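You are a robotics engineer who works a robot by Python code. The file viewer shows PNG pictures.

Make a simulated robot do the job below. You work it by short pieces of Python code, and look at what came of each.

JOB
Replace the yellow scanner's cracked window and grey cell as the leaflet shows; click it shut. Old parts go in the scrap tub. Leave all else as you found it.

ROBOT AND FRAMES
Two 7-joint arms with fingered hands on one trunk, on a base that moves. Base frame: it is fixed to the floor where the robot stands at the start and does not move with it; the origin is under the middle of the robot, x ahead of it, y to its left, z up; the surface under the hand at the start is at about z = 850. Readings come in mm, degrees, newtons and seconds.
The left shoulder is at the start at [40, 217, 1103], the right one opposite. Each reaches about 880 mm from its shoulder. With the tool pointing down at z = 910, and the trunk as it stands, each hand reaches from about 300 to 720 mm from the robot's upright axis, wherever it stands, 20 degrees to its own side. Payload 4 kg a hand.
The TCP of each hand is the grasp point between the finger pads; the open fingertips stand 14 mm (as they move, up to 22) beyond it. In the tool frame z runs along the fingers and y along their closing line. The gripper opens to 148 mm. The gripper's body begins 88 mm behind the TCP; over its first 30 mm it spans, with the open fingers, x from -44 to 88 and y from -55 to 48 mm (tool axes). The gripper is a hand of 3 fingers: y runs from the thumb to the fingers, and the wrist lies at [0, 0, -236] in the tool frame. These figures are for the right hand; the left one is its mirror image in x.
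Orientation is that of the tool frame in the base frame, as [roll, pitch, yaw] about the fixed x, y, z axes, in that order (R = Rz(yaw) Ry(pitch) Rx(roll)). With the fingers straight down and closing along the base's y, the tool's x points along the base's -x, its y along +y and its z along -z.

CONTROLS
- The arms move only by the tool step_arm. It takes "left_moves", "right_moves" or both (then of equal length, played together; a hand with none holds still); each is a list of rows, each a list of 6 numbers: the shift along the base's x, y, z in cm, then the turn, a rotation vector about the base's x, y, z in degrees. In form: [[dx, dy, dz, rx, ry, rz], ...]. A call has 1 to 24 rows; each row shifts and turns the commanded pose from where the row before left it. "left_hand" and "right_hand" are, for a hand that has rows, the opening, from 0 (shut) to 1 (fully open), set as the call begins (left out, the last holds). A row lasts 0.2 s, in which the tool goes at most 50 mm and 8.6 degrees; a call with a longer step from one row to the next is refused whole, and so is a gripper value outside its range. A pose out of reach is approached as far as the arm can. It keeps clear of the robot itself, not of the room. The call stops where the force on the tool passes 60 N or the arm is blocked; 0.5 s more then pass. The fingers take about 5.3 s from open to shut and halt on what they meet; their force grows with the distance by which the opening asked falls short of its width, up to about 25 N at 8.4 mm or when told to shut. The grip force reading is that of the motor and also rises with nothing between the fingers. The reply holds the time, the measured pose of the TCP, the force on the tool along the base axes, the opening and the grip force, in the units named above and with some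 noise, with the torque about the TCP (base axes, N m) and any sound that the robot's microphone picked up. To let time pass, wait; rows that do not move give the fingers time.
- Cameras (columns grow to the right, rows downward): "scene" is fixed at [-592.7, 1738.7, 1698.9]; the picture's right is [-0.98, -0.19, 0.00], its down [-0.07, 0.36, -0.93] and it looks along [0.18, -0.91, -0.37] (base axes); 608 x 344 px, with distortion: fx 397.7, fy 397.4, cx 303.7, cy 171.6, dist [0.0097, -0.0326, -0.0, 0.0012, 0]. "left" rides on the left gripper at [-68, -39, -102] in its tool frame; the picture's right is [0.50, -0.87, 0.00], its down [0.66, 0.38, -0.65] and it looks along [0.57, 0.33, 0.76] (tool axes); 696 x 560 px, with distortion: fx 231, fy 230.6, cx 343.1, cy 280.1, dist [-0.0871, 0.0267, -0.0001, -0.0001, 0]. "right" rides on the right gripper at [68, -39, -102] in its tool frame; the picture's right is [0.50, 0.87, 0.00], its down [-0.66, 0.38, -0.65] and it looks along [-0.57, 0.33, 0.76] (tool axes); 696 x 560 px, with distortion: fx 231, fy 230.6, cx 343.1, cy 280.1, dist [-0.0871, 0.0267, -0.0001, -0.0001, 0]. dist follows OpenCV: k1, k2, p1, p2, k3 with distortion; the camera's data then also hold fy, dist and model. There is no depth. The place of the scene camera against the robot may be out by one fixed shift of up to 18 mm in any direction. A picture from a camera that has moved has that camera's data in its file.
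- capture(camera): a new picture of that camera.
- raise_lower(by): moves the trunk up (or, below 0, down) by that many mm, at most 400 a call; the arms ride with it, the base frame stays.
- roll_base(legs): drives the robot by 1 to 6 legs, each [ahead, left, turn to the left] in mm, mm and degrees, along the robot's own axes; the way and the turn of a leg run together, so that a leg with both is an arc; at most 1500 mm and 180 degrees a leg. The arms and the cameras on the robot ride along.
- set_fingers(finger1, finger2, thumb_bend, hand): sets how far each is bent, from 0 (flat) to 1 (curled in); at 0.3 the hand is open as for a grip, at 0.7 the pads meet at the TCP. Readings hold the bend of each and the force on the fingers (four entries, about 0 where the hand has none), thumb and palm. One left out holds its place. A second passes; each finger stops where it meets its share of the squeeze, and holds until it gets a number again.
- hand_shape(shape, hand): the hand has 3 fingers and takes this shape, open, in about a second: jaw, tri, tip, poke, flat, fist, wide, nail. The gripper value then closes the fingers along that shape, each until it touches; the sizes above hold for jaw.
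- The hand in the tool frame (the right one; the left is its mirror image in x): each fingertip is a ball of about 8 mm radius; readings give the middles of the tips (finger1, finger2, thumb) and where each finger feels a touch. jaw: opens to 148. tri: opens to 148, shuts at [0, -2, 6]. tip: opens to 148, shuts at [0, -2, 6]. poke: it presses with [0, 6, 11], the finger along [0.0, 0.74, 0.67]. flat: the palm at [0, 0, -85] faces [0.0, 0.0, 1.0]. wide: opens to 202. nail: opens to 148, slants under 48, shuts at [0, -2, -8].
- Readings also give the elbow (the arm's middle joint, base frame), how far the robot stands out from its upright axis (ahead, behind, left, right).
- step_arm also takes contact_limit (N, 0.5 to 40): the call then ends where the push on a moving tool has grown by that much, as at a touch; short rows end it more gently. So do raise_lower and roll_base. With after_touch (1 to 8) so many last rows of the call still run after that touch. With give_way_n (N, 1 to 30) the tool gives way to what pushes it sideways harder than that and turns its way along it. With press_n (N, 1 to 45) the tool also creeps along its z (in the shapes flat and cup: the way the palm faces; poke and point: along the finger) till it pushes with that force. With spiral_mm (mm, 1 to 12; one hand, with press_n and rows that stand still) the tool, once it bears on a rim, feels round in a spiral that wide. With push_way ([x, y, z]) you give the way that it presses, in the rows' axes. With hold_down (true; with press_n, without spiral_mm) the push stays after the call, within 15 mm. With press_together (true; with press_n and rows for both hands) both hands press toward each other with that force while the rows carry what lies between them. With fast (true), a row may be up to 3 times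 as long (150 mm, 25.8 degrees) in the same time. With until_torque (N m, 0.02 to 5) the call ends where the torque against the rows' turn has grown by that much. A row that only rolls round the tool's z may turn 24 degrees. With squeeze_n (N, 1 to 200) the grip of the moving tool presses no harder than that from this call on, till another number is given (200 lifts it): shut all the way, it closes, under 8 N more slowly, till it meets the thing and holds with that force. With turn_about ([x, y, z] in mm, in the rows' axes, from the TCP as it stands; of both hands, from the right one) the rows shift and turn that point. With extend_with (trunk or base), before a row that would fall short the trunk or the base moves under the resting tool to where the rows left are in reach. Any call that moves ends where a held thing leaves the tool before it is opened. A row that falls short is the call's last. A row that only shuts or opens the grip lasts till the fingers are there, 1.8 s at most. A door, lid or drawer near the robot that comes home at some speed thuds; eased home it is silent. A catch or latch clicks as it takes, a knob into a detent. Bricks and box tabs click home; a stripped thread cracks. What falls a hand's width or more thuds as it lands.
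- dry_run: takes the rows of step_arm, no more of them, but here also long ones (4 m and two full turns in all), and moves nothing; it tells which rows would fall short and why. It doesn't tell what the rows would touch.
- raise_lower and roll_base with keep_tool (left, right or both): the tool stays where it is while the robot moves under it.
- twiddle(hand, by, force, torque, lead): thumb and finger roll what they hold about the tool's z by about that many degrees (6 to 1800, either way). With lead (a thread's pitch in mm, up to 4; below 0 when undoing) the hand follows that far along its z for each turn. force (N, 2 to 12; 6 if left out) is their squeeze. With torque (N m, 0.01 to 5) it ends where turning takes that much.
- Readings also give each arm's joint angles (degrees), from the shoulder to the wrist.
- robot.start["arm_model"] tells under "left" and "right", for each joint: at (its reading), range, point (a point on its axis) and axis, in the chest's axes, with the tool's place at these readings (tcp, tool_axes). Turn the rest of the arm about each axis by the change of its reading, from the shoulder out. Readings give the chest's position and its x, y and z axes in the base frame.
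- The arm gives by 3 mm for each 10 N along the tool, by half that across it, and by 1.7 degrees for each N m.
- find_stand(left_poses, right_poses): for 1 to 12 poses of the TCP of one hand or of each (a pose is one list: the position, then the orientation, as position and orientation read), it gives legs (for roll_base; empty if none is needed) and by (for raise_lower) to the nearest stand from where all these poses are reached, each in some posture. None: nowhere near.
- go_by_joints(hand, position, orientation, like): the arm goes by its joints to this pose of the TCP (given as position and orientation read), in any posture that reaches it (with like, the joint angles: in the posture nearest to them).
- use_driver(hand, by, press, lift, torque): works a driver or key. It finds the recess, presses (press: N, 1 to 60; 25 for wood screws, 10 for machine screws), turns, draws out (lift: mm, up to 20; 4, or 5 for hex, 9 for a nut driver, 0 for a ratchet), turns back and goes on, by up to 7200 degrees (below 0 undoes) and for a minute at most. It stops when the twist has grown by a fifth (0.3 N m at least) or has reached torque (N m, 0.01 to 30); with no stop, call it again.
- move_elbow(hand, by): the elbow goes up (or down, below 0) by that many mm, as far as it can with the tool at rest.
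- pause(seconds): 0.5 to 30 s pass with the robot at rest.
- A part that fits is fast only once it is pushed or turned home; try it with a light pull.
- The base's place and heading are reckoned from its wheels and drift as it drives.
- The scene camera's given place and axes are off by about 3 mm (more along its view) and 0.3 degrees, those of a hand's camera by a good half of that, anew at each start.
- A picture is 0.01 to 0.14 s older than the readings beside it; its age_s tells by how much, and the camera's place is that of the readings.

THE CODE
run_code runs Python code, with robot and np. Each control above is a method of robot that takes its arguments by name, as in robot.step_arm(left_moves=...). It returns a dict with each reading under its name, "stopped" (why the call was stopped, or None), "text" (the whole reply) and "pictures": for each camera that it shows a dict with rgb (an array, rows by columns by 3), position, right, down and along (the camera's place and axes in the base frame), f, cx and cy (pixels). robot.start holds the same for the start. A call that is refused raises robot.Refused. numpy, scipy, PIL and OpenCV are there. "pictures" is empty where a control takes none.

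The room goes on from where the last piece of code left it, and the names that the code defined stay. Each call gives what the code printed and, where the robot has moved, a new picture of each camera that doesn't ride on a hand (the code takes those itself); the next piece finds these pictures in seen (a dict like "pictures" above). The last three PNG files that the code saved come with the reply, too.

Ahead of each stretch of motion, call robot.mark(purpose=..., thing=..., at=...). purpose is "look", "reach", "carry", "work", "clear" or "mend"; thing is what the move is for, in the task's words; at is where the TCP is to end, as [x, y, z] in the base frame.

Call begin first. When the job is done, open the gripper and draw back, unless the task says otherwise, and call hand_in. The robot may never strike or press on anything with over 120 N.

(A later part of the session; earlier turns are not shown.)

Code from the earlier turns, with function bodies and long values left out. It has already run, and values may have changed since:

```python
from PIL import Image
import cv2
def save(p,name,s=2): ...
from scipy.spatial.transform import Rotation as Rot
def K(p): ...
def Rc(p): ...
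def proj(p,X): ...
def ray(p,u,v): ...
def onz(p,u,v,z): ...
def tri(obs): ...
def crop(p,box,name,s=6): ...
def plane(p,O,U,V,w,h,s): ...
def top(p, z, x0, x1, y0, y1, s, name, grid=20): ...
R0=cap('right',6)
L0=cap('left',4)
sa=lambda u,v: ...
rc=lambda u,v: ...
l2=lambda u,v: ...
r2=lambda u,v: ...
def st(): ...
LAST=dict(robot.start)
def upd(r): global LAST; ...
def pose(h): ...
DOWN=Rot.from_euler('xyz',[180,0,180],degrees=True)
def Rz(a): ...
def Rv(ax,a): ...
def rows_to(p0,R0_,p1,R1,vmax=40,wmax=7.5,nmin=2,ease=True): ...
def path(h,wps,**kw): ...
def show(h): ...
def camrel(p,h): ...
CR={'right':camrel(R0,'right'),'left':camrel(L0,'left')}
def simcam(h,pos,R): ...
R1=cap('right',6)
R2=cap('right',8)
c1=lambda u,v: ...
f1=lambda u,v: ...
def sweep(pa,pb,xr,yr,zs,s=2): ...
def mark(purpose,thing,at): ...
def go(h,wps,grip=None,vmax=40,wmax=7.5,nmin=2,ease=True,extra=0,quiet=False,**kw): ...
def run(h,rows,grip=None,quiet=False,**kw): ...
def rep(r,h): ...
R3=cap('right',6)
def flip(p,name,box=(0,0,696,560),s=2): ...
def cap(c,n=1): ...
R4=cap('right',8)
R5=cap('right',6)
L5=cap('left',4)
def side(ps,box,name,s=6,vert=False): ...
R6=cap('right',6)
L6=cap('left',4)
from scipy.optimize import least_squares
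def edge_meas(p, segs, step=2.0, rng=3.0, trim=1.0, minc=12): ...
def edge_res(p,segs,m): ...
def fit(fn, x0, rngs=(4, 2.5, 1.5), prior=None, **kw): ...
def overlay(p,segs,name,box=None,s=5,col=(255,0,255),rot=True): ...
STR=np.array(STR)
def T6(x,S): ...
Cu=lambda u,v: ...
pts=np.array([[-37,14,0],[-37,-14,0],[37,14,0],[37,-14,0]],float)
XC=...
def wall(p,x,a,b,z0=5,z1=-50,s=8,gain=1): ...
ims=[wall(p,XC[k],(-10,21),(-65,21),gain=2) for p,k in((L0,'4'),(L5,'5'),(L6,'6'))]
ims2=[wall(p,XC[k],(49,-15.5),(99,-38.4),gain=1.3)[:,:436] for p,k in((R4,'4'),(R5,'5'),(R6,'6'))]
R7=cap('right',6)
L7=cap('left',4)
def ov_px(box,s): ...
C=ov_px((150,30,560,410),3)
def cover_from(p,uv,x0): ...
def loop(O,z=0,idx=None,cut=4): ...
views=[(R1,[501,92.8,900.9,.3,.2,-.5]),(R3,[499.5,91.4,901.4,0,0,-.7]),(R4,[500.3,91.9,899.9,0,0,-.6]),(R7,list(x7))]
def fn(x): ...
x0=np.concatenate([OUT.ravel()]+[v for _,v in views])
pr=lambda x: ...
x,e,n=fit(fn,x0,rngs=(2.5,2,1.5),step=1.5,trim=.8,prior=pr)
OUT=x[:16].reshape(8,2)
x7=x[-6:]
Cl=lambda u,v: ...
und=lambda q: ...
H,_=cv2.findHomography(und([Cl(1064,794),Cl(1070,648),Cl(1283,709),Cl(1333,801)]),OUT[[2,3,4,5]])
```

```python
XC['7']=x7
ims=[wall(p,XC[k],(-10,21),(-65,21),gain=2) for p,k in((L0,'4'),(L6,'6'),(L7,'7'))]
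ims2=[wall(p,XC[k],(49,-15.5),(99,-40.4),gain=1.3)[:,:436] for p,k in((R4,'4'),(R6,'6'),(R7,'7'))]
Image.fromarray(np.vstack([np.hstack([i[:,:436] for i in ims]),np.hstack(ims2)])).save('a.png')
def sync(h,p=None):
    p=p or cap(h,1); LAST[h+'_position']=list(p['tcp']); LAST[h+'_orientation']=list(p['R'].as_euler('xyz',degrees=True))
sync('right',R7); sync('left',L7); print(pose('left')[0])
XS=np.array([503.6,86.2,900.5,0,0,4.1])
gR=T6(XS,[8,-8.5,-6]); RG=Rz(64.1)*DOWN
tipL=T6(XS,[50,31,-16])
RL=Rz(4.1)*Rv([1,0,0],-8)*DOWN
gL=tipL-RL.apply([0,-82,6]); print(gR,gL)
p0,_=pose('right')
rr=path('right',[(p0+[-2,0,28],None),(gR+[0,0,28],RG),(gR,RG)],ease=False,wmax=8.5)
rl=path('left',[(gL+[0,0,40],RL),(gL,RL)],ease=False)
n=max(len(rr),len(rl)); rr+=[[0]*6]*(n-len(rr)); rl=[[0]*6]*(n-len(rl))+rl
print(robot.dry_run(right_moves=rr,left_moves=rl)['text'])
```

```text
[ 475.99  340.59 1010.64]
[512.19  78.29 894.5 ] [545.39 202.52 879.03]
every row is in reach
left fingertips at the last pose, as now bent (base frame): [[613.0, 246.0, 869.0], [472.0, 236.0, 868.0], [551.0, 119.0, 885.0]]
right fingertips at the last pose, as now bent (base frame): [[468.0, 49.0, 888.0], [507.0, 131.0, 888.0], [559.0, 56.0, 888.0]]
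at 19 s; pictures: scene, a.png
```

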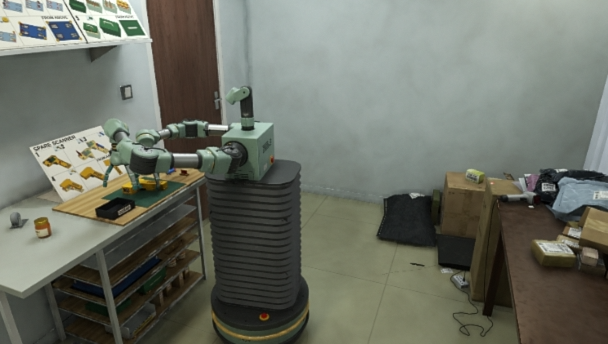

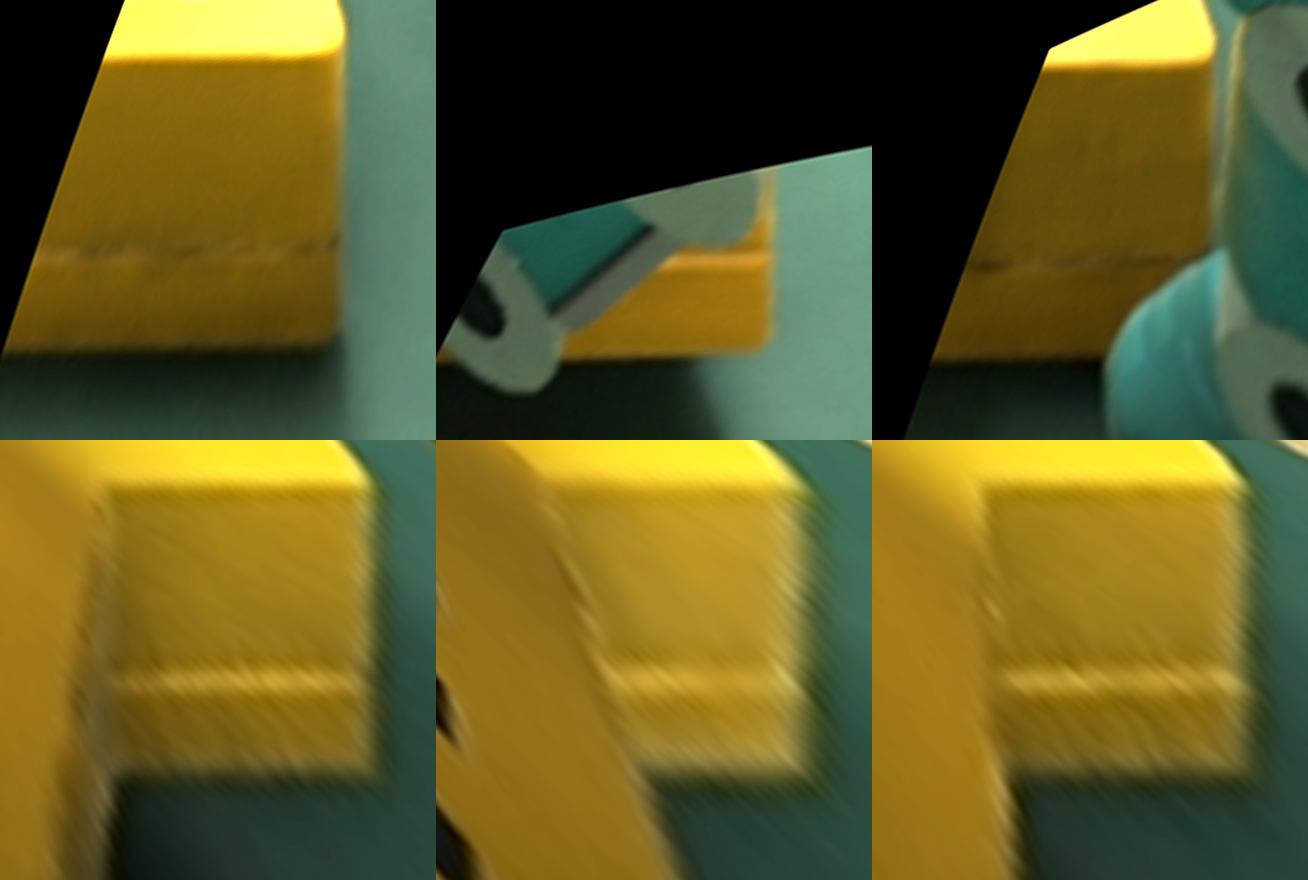

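```python
def both(rl,rr,**kw):
    n=max(len(rr),len(rl)); rr=rr+[[0]*6]*(n-len(rr)); rl=rl+[[0]*6]*(n-len(rl))
    f=lambda rows:[[float(v) for v in x] for x in rows]
    return dict(left_moves=f(rl),right_moves=f(rr),**kw)
RL=Rz(-11)*Rv([1,0,0],-2)*DOWN
hov=T6(XS,[54,45,20])-RL.apply([0,-82,6])
rr=[[-.15,0,.8,0,0,0],[-.05,0,1.2,0,0,0],[0,0,.8,0,0,0]]
p1=p0+[-2,0,28]; R_=pose('right')[1]
rr+=rows_to(p1,R_,gR+[0,0,26],RG,wmax=8.5,ease=False)
rl=[[0]*6]*3+rows_to(*pose('left'),hov,RL,nmin=len(rr)-3)
print(len(rr),robot.dry_run(**both(rl,rr))['text'])
mark('reach',"scanner's cover",gR)
r=upd(robot.step_arm(**both(rl,rr))); rep(r,'right'); rep(r,'left')
R8=cap('right',6); L8=cap('left',6)
COV=np.concatenate([STR,loop(OUT)])
x8=fit(lambda x:[(R8,T6(x,COV))],XS,rngs=(3.5,2.5,2,1.5),step=1.5,trim=.8); print(x8,R8['tcp'])
overlay(R8,T6(x8[0],COV),'a.png',(0,0,696,450),2)
overlay(L8,T6(x8[0],COV),'b.png',(0,0,696,450),2)
```

```text
11 every row is in reach
left fingertips at the last pose, as now bent (base frame): [[647.0, 240.0, 918.0], [508.0, 268.0, 917.0], [554.0, 133.0, 922.0]]
right fingertips at the last pose, as now bent (base frame): [[468.0, 49.0, 914.0], [507.0, 131.0, 914.0], [559.0, 56.0, 913.0]]
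time_s: 22.0 | position: [511.4, 77.8, 919.0] | orientation: [-180.0, -0.3, -115.8] | force: [-1.2, -0.3, 0.6] | wrist_torque: [0.0, -0.02, -0.03] | grip_width: 88.7 | finger_force: 0.1 | shape: jaw | bend: [0.46, 0.46, 0.46] | finger forces: [0.1, 0.1, 0.0, 0.0, 0.0, 0.0] | fingertips: [[44.8, 25.6, 5.7], [-44.9, 26.4, 6.1], [0.2, -53.1, 6.1]] | joint angles: [99.4, -1.0, -94.4, 73.3, -114.1, 107.4, 65.4] | elbow: [399.1, -182.1, 1160.9] | left joints allow a turn about the tool's z of: [80.0, -280.0] | right joints allow a turn about the tool's z of: [130.0, -240.0] | chest position: [5.7, 2.2, 1102.6]
time_s: 22.0 | position: [569.7, 213.0, 923.8] | orientation: [-177.9, 0.1, 169.1] | force: [-0.1, 0.5, 0.0] | wrist_torque: [0.02, 0.01, 0.03] | grip_width: 147.9 | finger_force: 0.1 | shape: jaw | bend: [0.3, 0.3, 0.3] | finger forces: [0.0, 0.0, 0.1, 0.0, 0.0, 0.0] | fingertips: [[-70.8, 41.2, 5.8], [71.2, 41.0, 6.0], [-0.1, -81.6, 6.1]] | joint angles: [97.5, 35.0, -91.6, 81.9, -119.8, 112.4, -90.6] | elbow: [353.0, 401.2, 1145.4] | left joints allow a turn about the tool's z of: [80.0, -280.0] | right joints allow a turn about the tool's z of: [130.0, -240.0] | chest position: [5.7, 2.2, 1102.6]
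(array([502.74,  86.22, 900.06,   0.29,  -0.17,   3.87]), 0.19629433846599115, 547) [511.73  80.47 918.24]
at 22 s; pictures: scene, a.png, b.png
```

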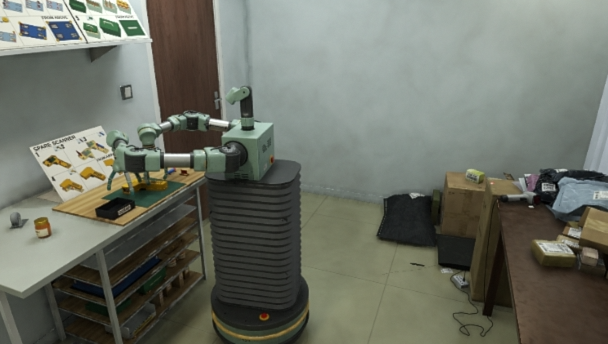

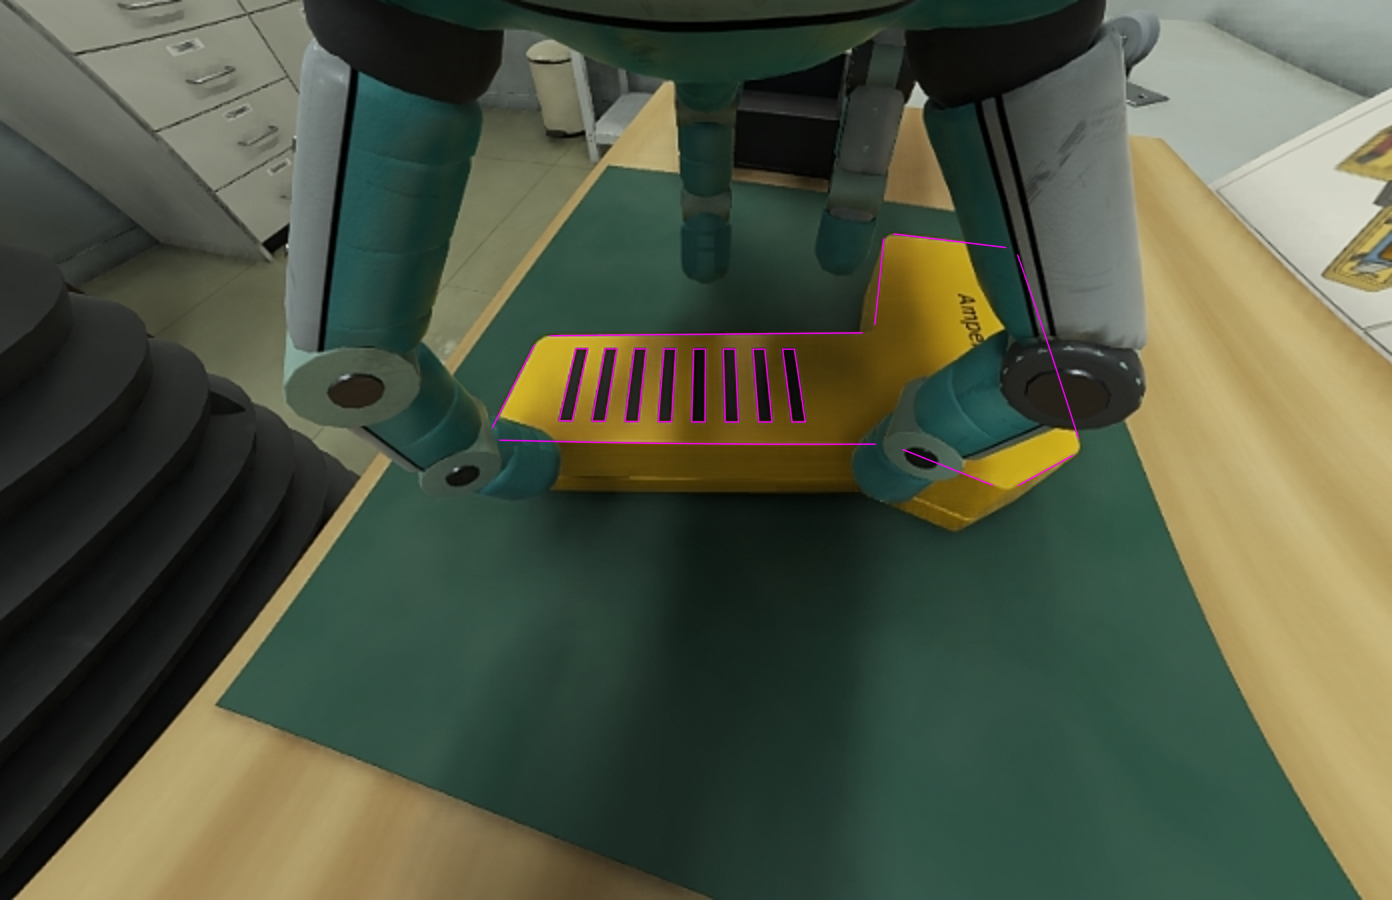

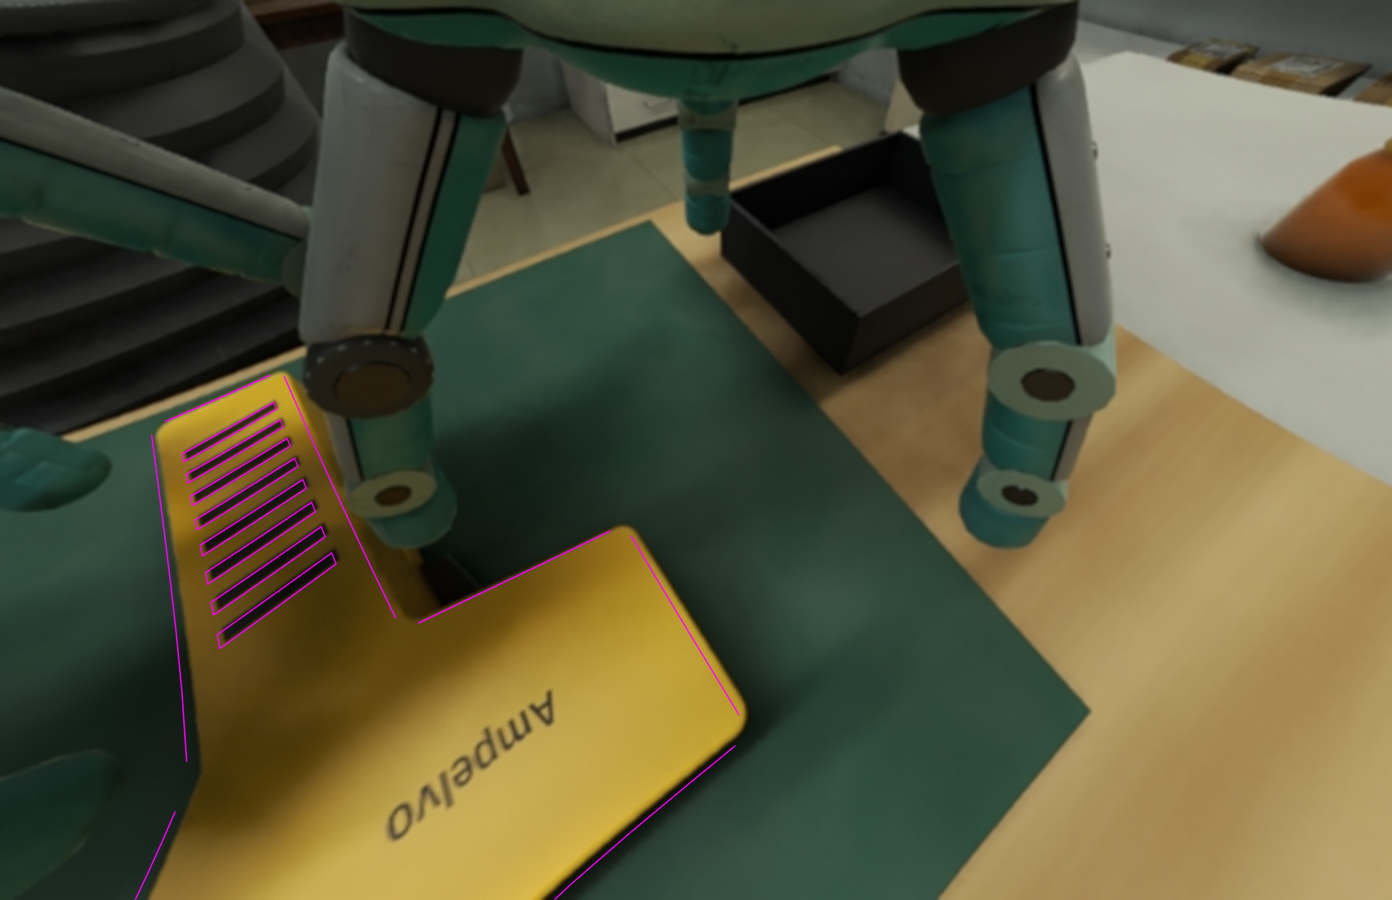

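```python
x8=x8[0]; sync('right',R8)
flat=lambda x:np.array([*x[:3],0,0,x[5]])
g=T6(flat(x8),[8,-8.5,-7.5])
r=go('right',[(g,Rz(60+x8[5])*DOWN)],vmax=10)
r=upd(robot.set_fingers(finger1=.565,finger2=.58,thumb_bend=.565,hand='right')); rep(r,'right')
R9=cap('right',6); L9=cap('left',6)
x9=fit(lambda x:[(R9,T6(x,COV))],XS,rngs=(3.5,2.5,2,1.5),step=1.5,trim=.8); print(x9,R9['tcp'])
overlay(R9,T6(x9[0],COV),'a.png',(100,100,600,450),3)
```

```text
time_s: 23.2 | position: [510.8, 75.8, 893.2] | orientation: [179.7, 0.0, -115.9] | force: [1.2, -0.1, -0.9] | wrist_torque: [0.01, 0.01, 0.0] | grip_width: 88.7 | finger_force: 0.0 | shape: jaw | bend: [0.46, 0.46, 0.46] | finger forces: [0.0, 0.1, 0.0, 0.1, 0.0, 0.0] | fingertips: [[44.8, 25.6, 5.7], [-44.9, 26.4, 6.1], [0.2, -53.1, 6.1]] | joint angles: [96.6, -0.4, -95.0, 74.5, -115.3, 105.0, 67.2] | elbow: [402.8, -185.3, 1141.6] | right joints allow a turn about the tool's z of: [130.0, -240.0] | chest position: [5.8, 2.1, 1102.6]
time_s: 24.6 | position: [511.1, 75.9, 893.7] | orientation: [179.7, 0.1, -116.1] | force: [-0.4, 0.5, 0.7] | mean force: [0.34, -0.13, 0.76] | wrist_torque: [0.09, 0.06, 0.02] | grip_width: 43.0 | finger_force: 6.1 | shape: fingers | bend: [0.56, 0.54, 0.56] | finger forces: [1.8, 6.1, 0.0, 0.0, 4.7, 0.0] | fingertips: [[30.2, 16.8, 5.9], [-32.6, 19.7, 6.8], [-0.2, -33.3, 6.0]] | touch: [[23.5, 20.0, 6.7], [-26.9, 16.9, 7.9], [-5.4, -31.2, 6.2]] | joint angles: [96.6, -0.3, -94.9, 74.5, -115.3, 105.0, 67.2] | elbow: [402.8, -185.3, 1141.6] | chest position: [5.8, 2.1, 1102.6]
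(array([503.92,  86.57, 900.93,   0.29,  -0.01,   3.76]), 0.10935326499047252, 267) [511.7   77.44 893.39]
at 25 s; pictures: scene, a.png
```

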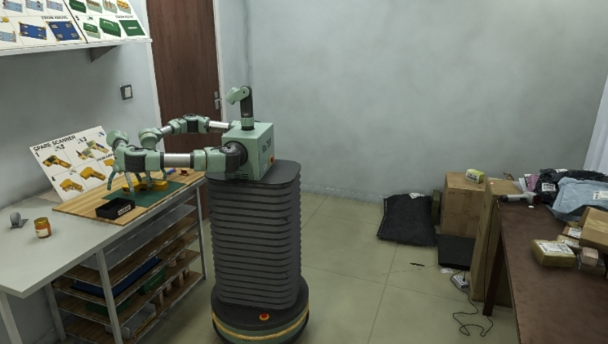

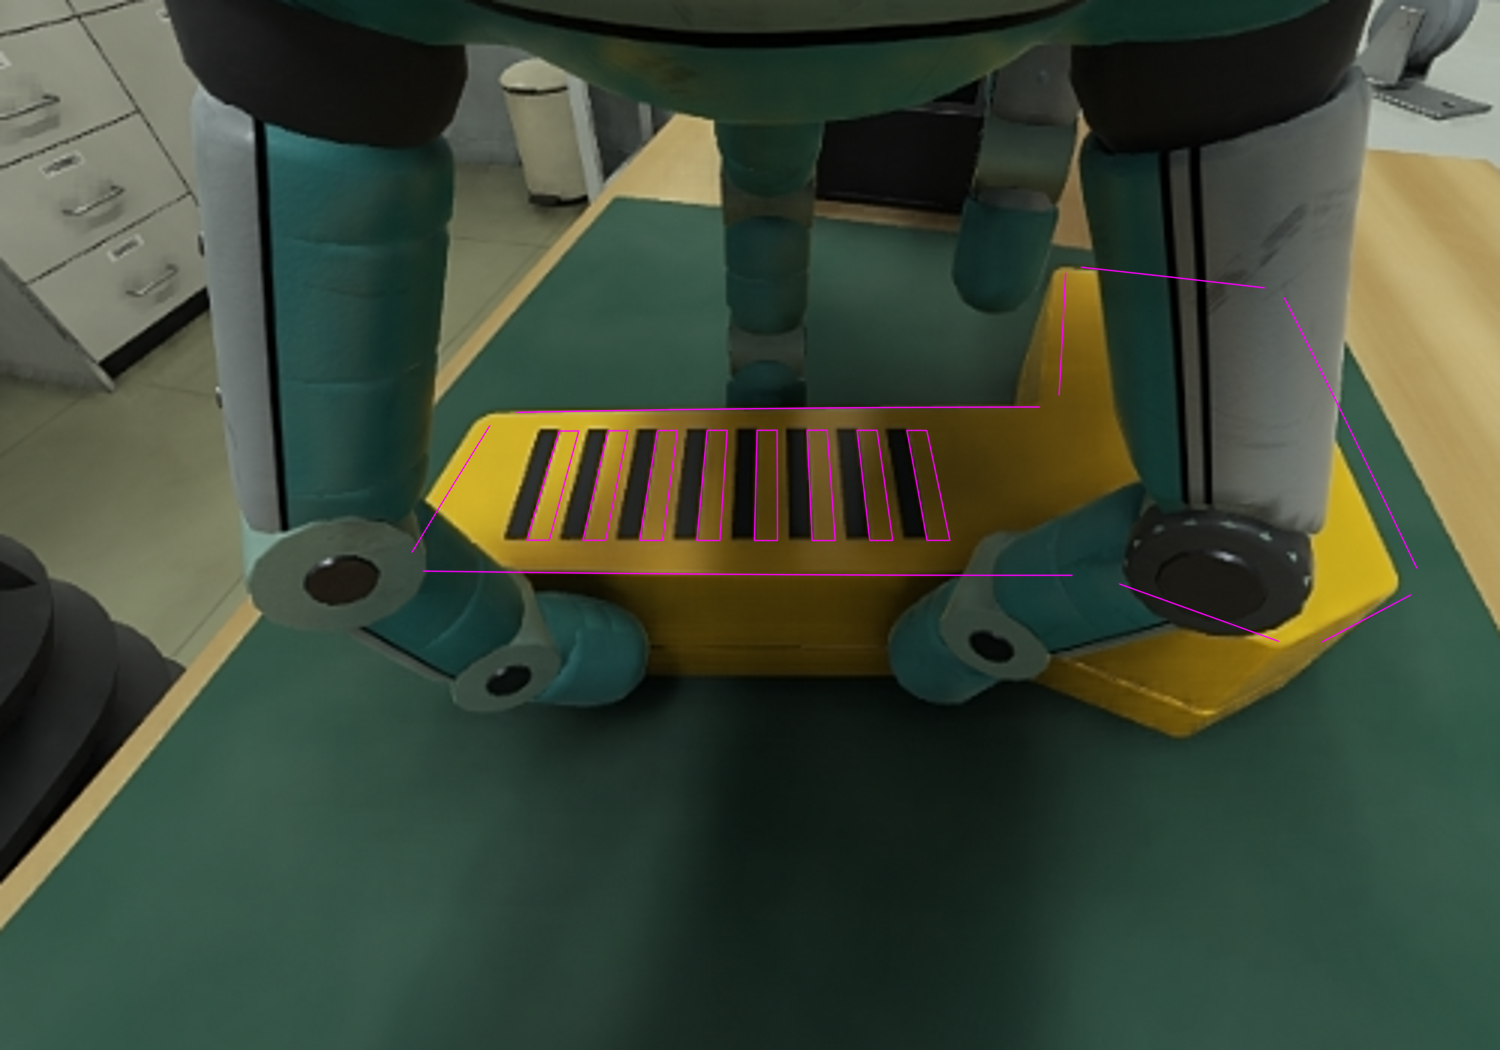

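```python
r=upd(robot.set_fingers(finger1=.605,finger2=.58,thumb_bend=.605,hand='right')); rep(r,'right')
R9=cap('right',6); L9=cap('left',6)
def fitcover(p,x0,dxs=(-6,-4,-2,0,2,4,6),dys=(0,)):
    best=None
    for dx in dxs:
      for dy in dys:
        o=fit(lambda x:[(p,T6(x,COV))],np.array(x0)+[dx,dy,0,0,0,0],rngs=(3.5,2.5,2,1.5),step=1.5,trim=.8)
        if best is None or o[2]>best[2]: best=o
    return best
x9=fitcover(R9,XS-[4,0,0,0,0,0]); print(x9,R9['tcp']); x9=x9[0]
xl9=fitcover(L9,x9-[0,0,2,0,0,0]); print(xl9,L9['tcp']); xl9=xl9[0]
overlay(R9,T6(x9,COV),'a.png',(100,100,600,450),3)
TRG=loop(np.array([[36,21],[36,31],[68,33.5],[66,21]],float),-26,cut=0)
Lb=dict(L9); Lb['rgb']=(255*(L9['rgb']/255.)**.55).astype(np.uint8)
overlay(Lb,T6(xl9,np.concatenate([COV,TRG])),'b.png',(400,60,660,300),5)
```

```text
time_s: 25.6 | position: [510.9, 76.9, 893.6] | orientation: [179.7, 0.0, -115.9] | force: [0.8, 0.1, 2.4] | mean force: [0.77, -0.51, 2.17] | wrist_torque: [-0.04, -0.02, -0.03] | grip_width: 37.4 | finger_force: 7.3 | shape: fingers | bend: [0.57, 0.53, 0.6] | finger forces: [1.0, 6.8, 0.0, 0.1, 6.1, 0.0] | fingertips: [[27.3, 14.3, 8.1], [-33.0, 21.1, 7.1], [-1.1, -29.8, 8.1]] | touch: [[21.0, 18.1, 8.2], [-28.4, 17.9, 6.7], [-4.9, -26.7, 8.5]] | joint angles: [96.7, -0.4, -94.9, 74.5, -115.3, 105.1, 67.2] | elbow: [402.8, -185.3, 1141.6] | chest position: [5.5, 2.1, 1102.6]
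(array([497.81,  88.21, 900.79,   0.26,   0.02,   3.47]), 0.190687674869219, 506) [511.07  77.74 893.73]
(array([497.22,  90.04, 897.54,   0.57,  -0.02,   2.85]), 0.1848678441268049, 446) [568.71 212.46 924.47]
at 26 s; pictures: scene, a.png, b.png
```

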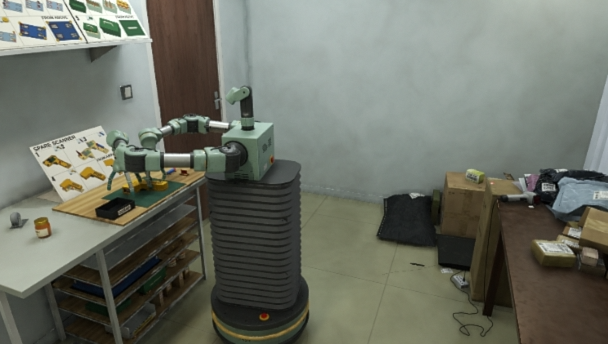

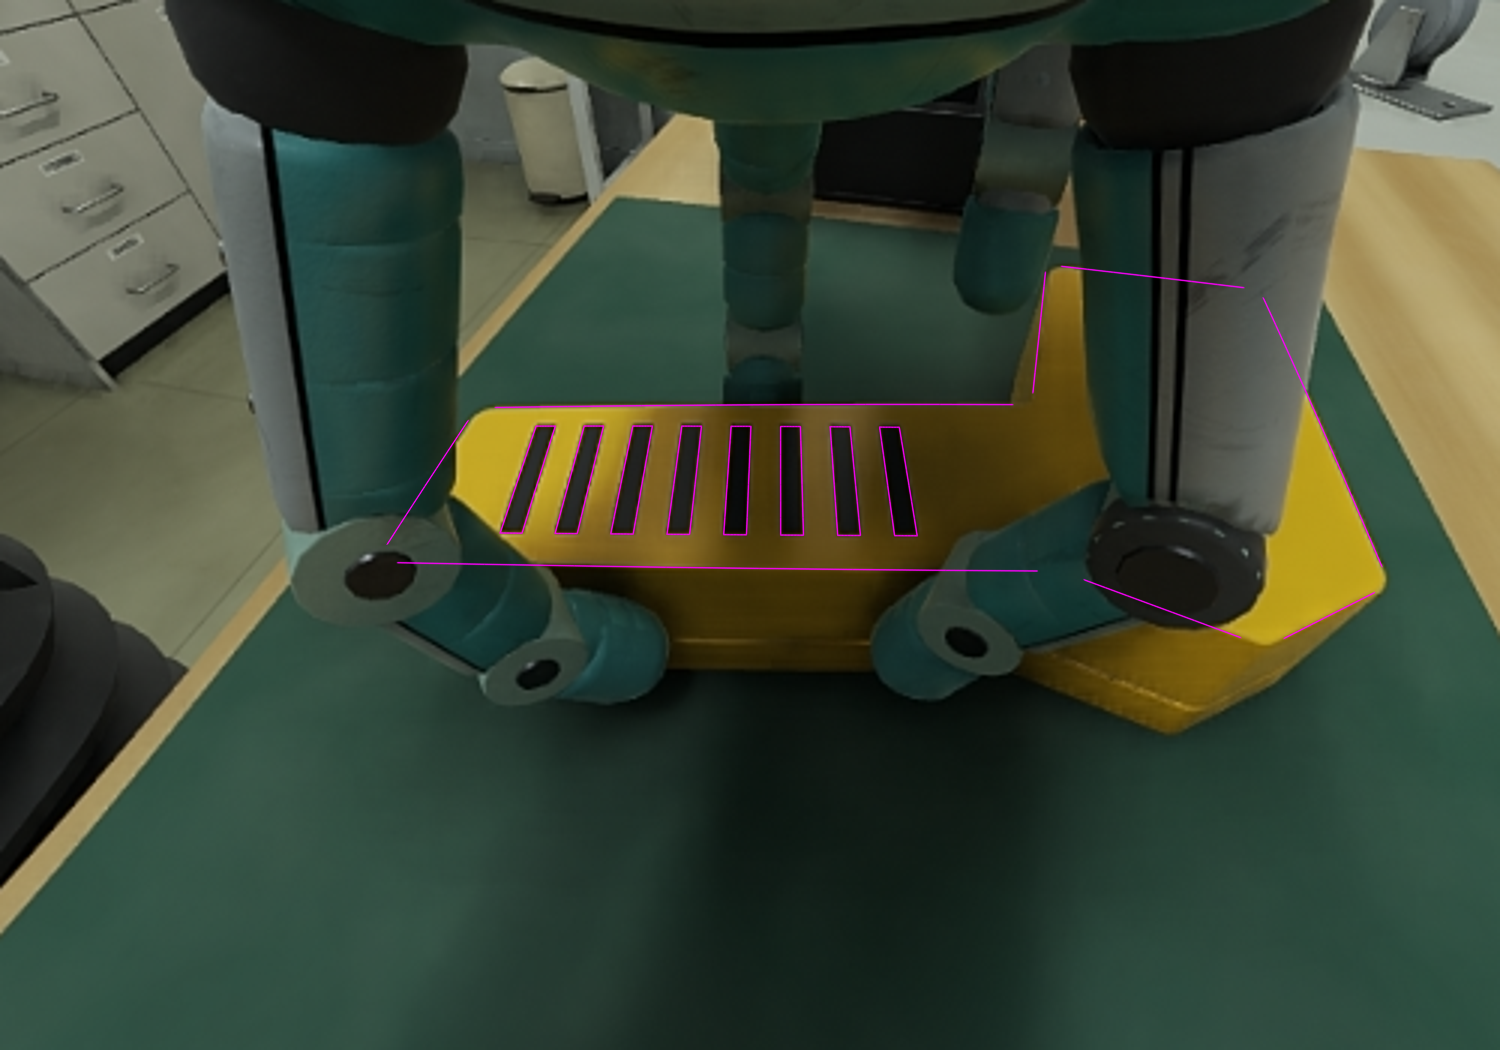

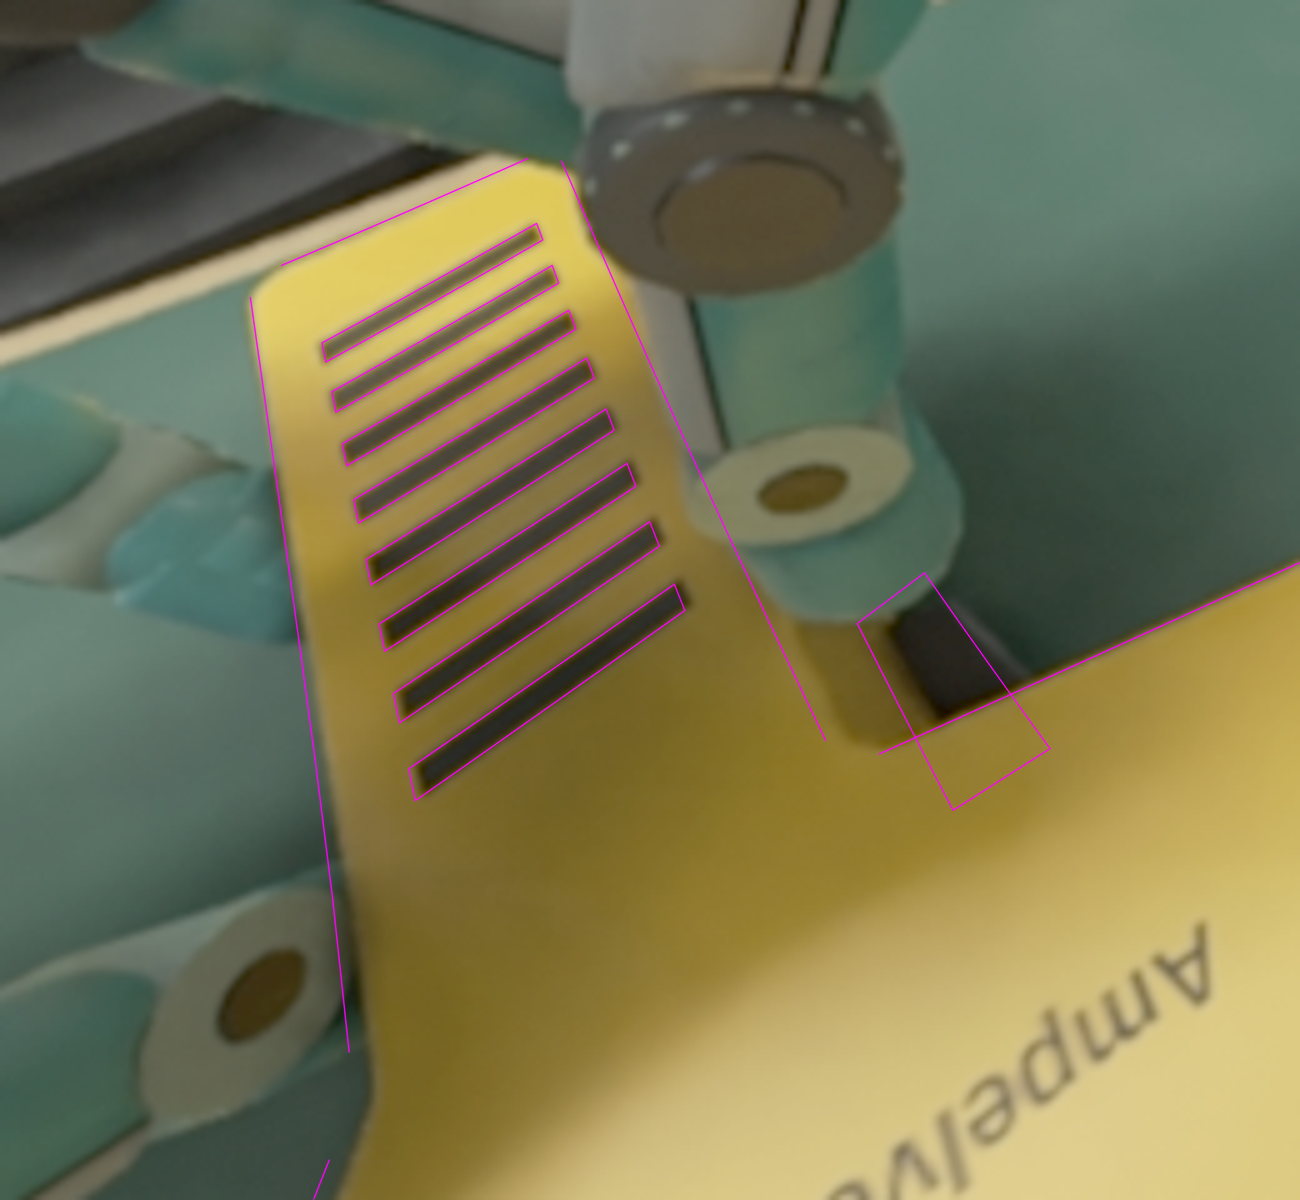

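```python
A_R=np.array([[.5,.8660,0],[-.6566,.3791,-.6520],[-.5646,.3260,.7582]]); A_L=A_R*[-1,1,1]; A_L[0]*=-1
NOM={'right':(np.array([68,-39.3,-102.]),A_R),'left':(np.array([-68,-39.3,-102.]),A_L)}
print(np.array2string(CR['right'][1],precision=4),np.array2string(CR['left'][1],precision=4))
def toolcam(h,d=(0,0,0)):
    p=dict(R0); t,A=NOM[h]; p['position']=t+np.array(d); p['right'],p['down'],p['along']=A; return p
h2=lambda u,v:[(u+.5)/2-.5,(v+.5)/2-.5]
side([R0,L0],(120,160,230,290),'a.png',7); side([R0,L0],(460,160,570,290),'b.png',7); side([R0,L0],(300,320,390,450),'c.png',7)
```

```text
[[ 0.5013  0.8653 -0.0002]
 [-0.6558  0.3796 -0.6524]
 [-0.5645  0.3273  0.7578]] [[ 0.4997 -0.8662 -0.0001]
 [ 0.6561  0.3785 -0.653 ]
 [ 0.5656  0.3262  0.7574]]
at 26 s; pictures: a.png, b.png, c.png
```

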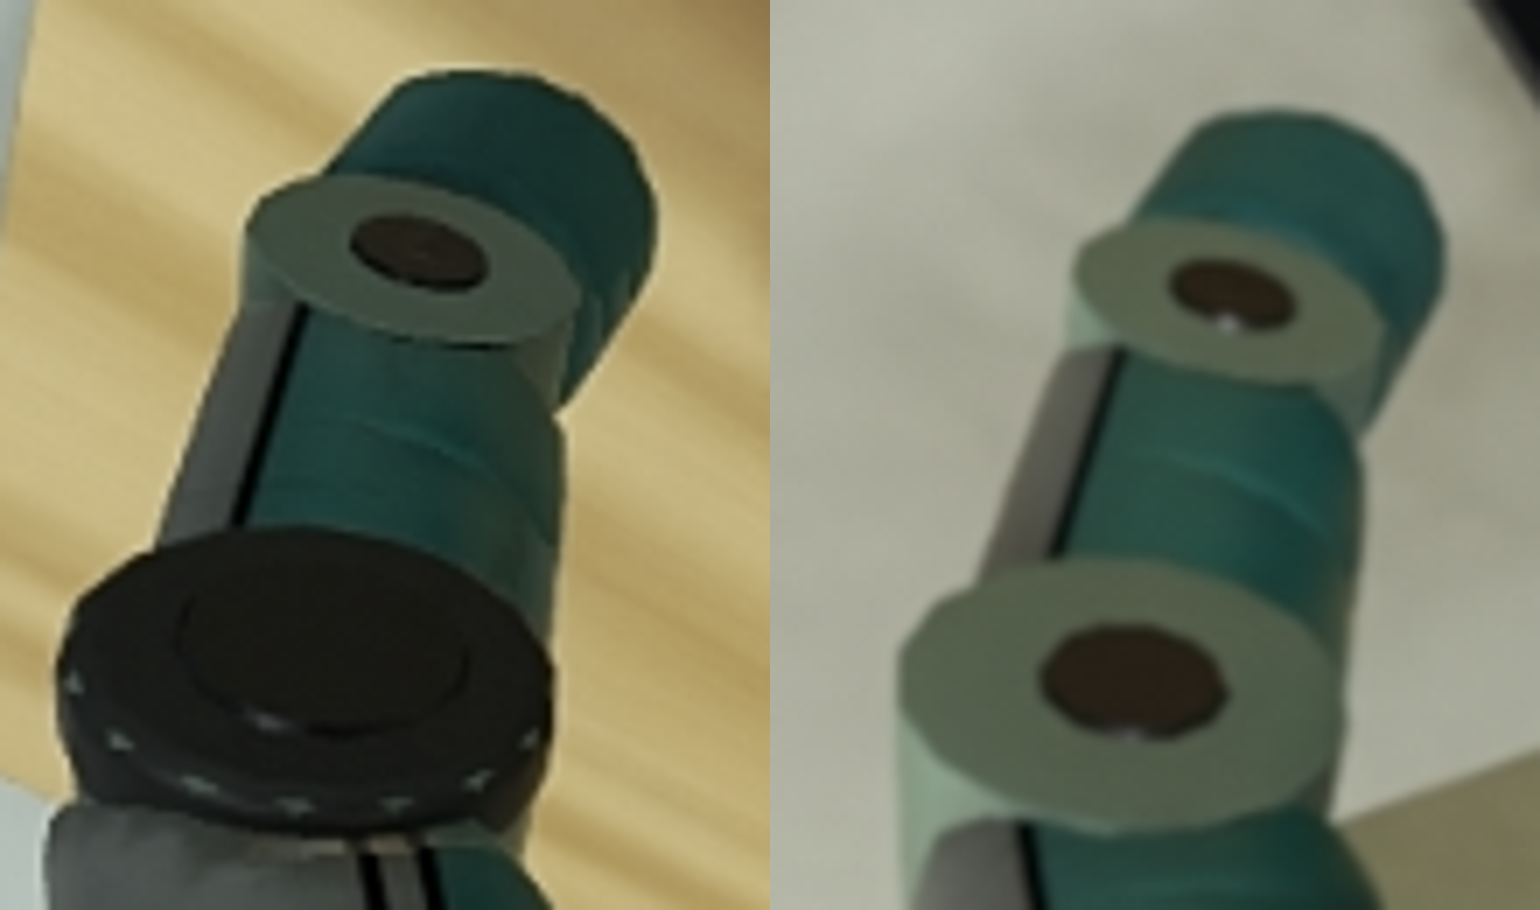

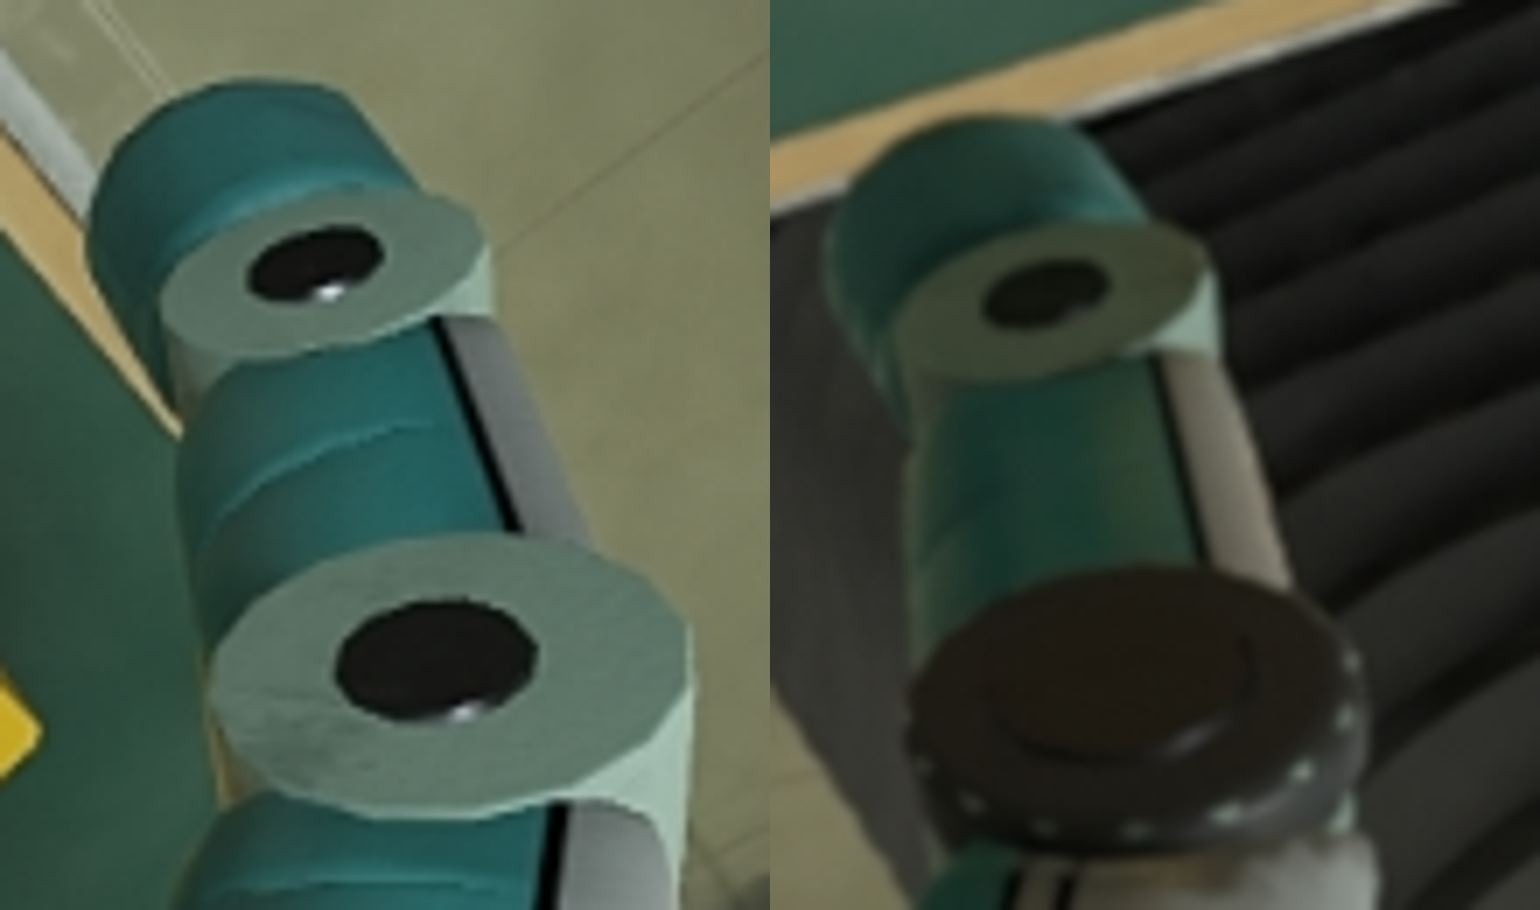

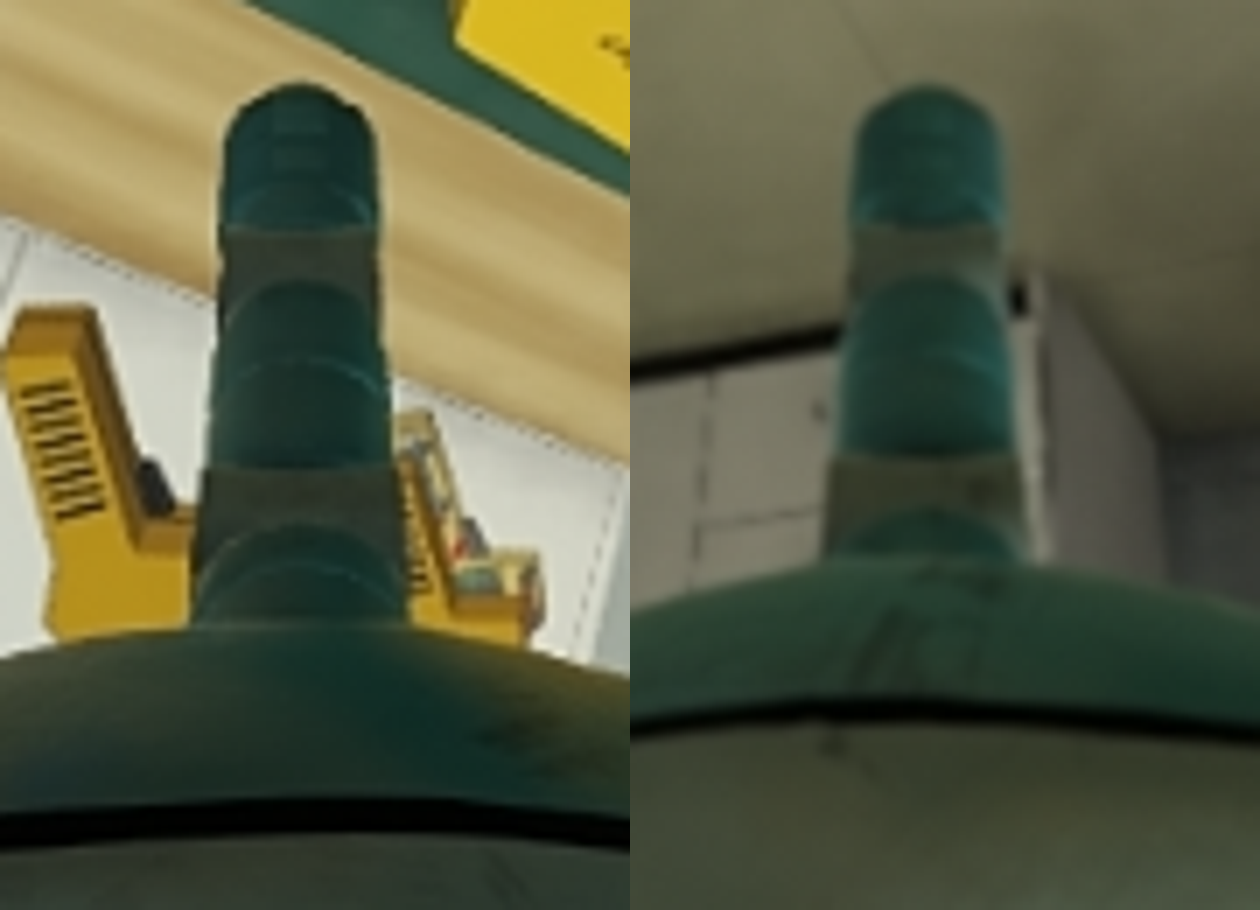

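```python
def sp(box,s,k): return lambda u,v:np.array([box[0]+(u-k*(box[2]-box[0])*s+.5)/s-.5,box[1]+(v+.5)/s-.5])
ba,bb,bc=(120,160,230,290),(460,160,570,290),(300,320,390,450)
obs={0:[('D',-1,sp(ba,7,0)(419,253)),('D',1,sp(bb,7,0)(315,265)),('M',1,sp(bb,7,0)(436,660)),('T',0,sp(bc,7,0)(301,84)),('E',0,sp(bc,7,0)(300,468))],
     1:[('D',-1,sp(ba,7,1)(1233,296)),('D',1,sp(bb,7,1)(1045,294)),('M',-1,sp(ba,7,1)(1133,683)),('T',0,sp(bc,7,1)(928,84)),('E',0,sp(bc,7,1)(924,455))]}
As=np.array([[1,0,0],[0,.758,-.6523],[0,.6523,.758]])
def res(x):
    e=[]
    for k in (0,1):
        c=x[7+6*k:13+6*k]; p=dict(R0); p['position']=np.array([0,-78.5,-102])+c[:3]
        p['right'],p['down'],p['along']=As@Rot.from_rotvec(np.radians(c[3:])).as_matrix().T
        for n,s,uv in obs[k]:
            if n in 'DM':
                r_,z_,w=(x[0],x[1],8.9) if n=='D' else (x[2],x[3],9.4)
                X=[s*(.866*r_-.5*w),-.5*r_-.866*w,z_]
            elif n=='T': X=[0,77,x[4]]
            else: X=[0,66,x[5]]
            e+=list((proj(p,X)-uv)/.6)
        e+=list(c[:3]/1.5)+list(c[3:]/.15)
    e.append((x[8]-.9)/.6); e.append(x[6])
    return np.array(e)
s=least_squares(res,[82,-10,75,-38,12,-30,0]+[0]*12); print(s.x[:7],s.x[7:13],s.x[13:],s.fun)
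```

```text
[ 77.63 -15.44  66.25 -46.83  14.02 -36.46   0.  ] [ 0.22  1.06  1.15  0.01 -0.01 -0.13] [ 0.35 -1.94 -1.15 -0.01 -0.   -0.06] [ 0.24  0.9   0.63 -0.75 -0.38  0.02 -0.23  0.12 -0.29 -0.27  0.15  0.7   0.77  0.06 -0.08 -0.86 -0.09 -0.55 -0.51  0.39 -0.41 -0.01  0.58 -0.12  1.26  0.28
  0.23 -1.29 -0.77 -0.06 -0.01 -0.39  0.26  0.  ]
at 26 s; pictures: none, as the robot has not moved
```

```python
MO={'right':[.22,1.06,1.15,-.13],'left':[.35,-1.94,-1.15,-.06]}
def corr(p,h):
    if p.get('corr'): return p
    p=dict(p); t,A=CR[h]
    R=Rot.from_matrix(Rc(p).T@A); p['R']=R; p['tcp']=p['position']-R.apply(NOM[h][0])
    l,q,z,a=MO[h]; zz=R.apply([0,0,1]); rr_=p['right']; qq=np.cross(zz,rr_)
    p['position']=p['position']+l*rr_+q*qq+z*zz
    for k in ('right','down','along'): p[k]=Rv(zz,a).apply(p[k])
    p['corr']=True; return p
_cap=cap
def cap(c,n=1):
    p=_cap(c,n); return corr(p,c) if c in MO else p
R0,R1,R3,R4,R7,R8,R9=[corr(p,'right') for p in (R0,R1,R3,R4,R7,R8,R9)]
L0,L8,L9=[corr(p,'left') for p in (L0,L8,L9)]
views=[(R1,[501,92.8,900,.3,.2,-.5]),(R3,[500.3,92,900.3,0,0,-.7]),(R4,[501.1,92.5,898.7,0,0,-.6]),(R7,list(x7+[.8,.7,-1.1,0,0,0])),(R8,list(x8+[0,1,-1.1,0,0,0])),(R9,list(x9+[0,1,-1.1,0,0,0])),(L8,list(x8+[0,1,-2,0,0,0])),(L9,list(xl9+[1.3,-1.3,1.1,0,0,0]))]
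def fn(x):
    O=x[:16].reshape(8,2); S=np.concatenate([STR,loop(O,x[16])])
    return [(p,T6(x[17+6*i:23+6*i],S)) for i,(p,_) in enumerate(views)]
x0=np.concatenate([OUT.ravel(),[-.5]]+[v for _,v in views])
pr=lambda x:np.concatenate([x[20+6*i:22+6*i]*1.0 for i in range(len(views))])
x,e,n=fit(fn,x0,rngs=(6,4,2.5,1.5),step=1.5,trim=.8,prior=pr)
print(e,n,x[:16].reshape(8,2),x[16],x[17:].reshape(-1,6)); OUT=x[:16].reshape(8,2); COV=np.concatenate([STR,loop(OUT,x[16])]); xl9=x[-6:]; x9=x[17+30:17+36]
Lb=dict(L9); Lb['rgb']=(255*(L9['rgb']/255.)**.55).astype(np.uint8)
overlay(Lb,T6(xl9,np.concatenate([COV,TRG])),'b.png',(300,0,696,300),4)
print(L9['tcp'],R9['tcp'])
```

```text
0.10247701340344972 4579 [[-51.32  20.19]
 [ 66.28  21.88]
 [ 85.46  79.76]
 [140.73  70.8 ]
 [119.51 -24.51]
 [ 91.22 -36.35]
 [ 61.26 -21.46]
 [-57.71 -20.78]] -0.7594594736443877 [[501.93  93.41 900.08   0.16   0.14  -0.44]
 [500.21  92.22 900.21  -0.24  -0.04  -0.54]
 [501.12  92.74 898.61  -0.06   0.01  -0.55]
 [504.43  86.95 900.48  -0.07  -0.03   4.17]
 [502.24  87.4  899.03   0.16  -0.03   4.05]
 [497.3   89.52 899.73   0.26  -0.02   3.54]
 [502.66  84.97 900.35  -0.2   -0.     4.26]
 [498.88  88.89 899.12  -0.14  -0.13   3.77]]
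[569.27 212.   925.25] [509.52  77.7  893.92]
at 26 s; pictures: b.png
```

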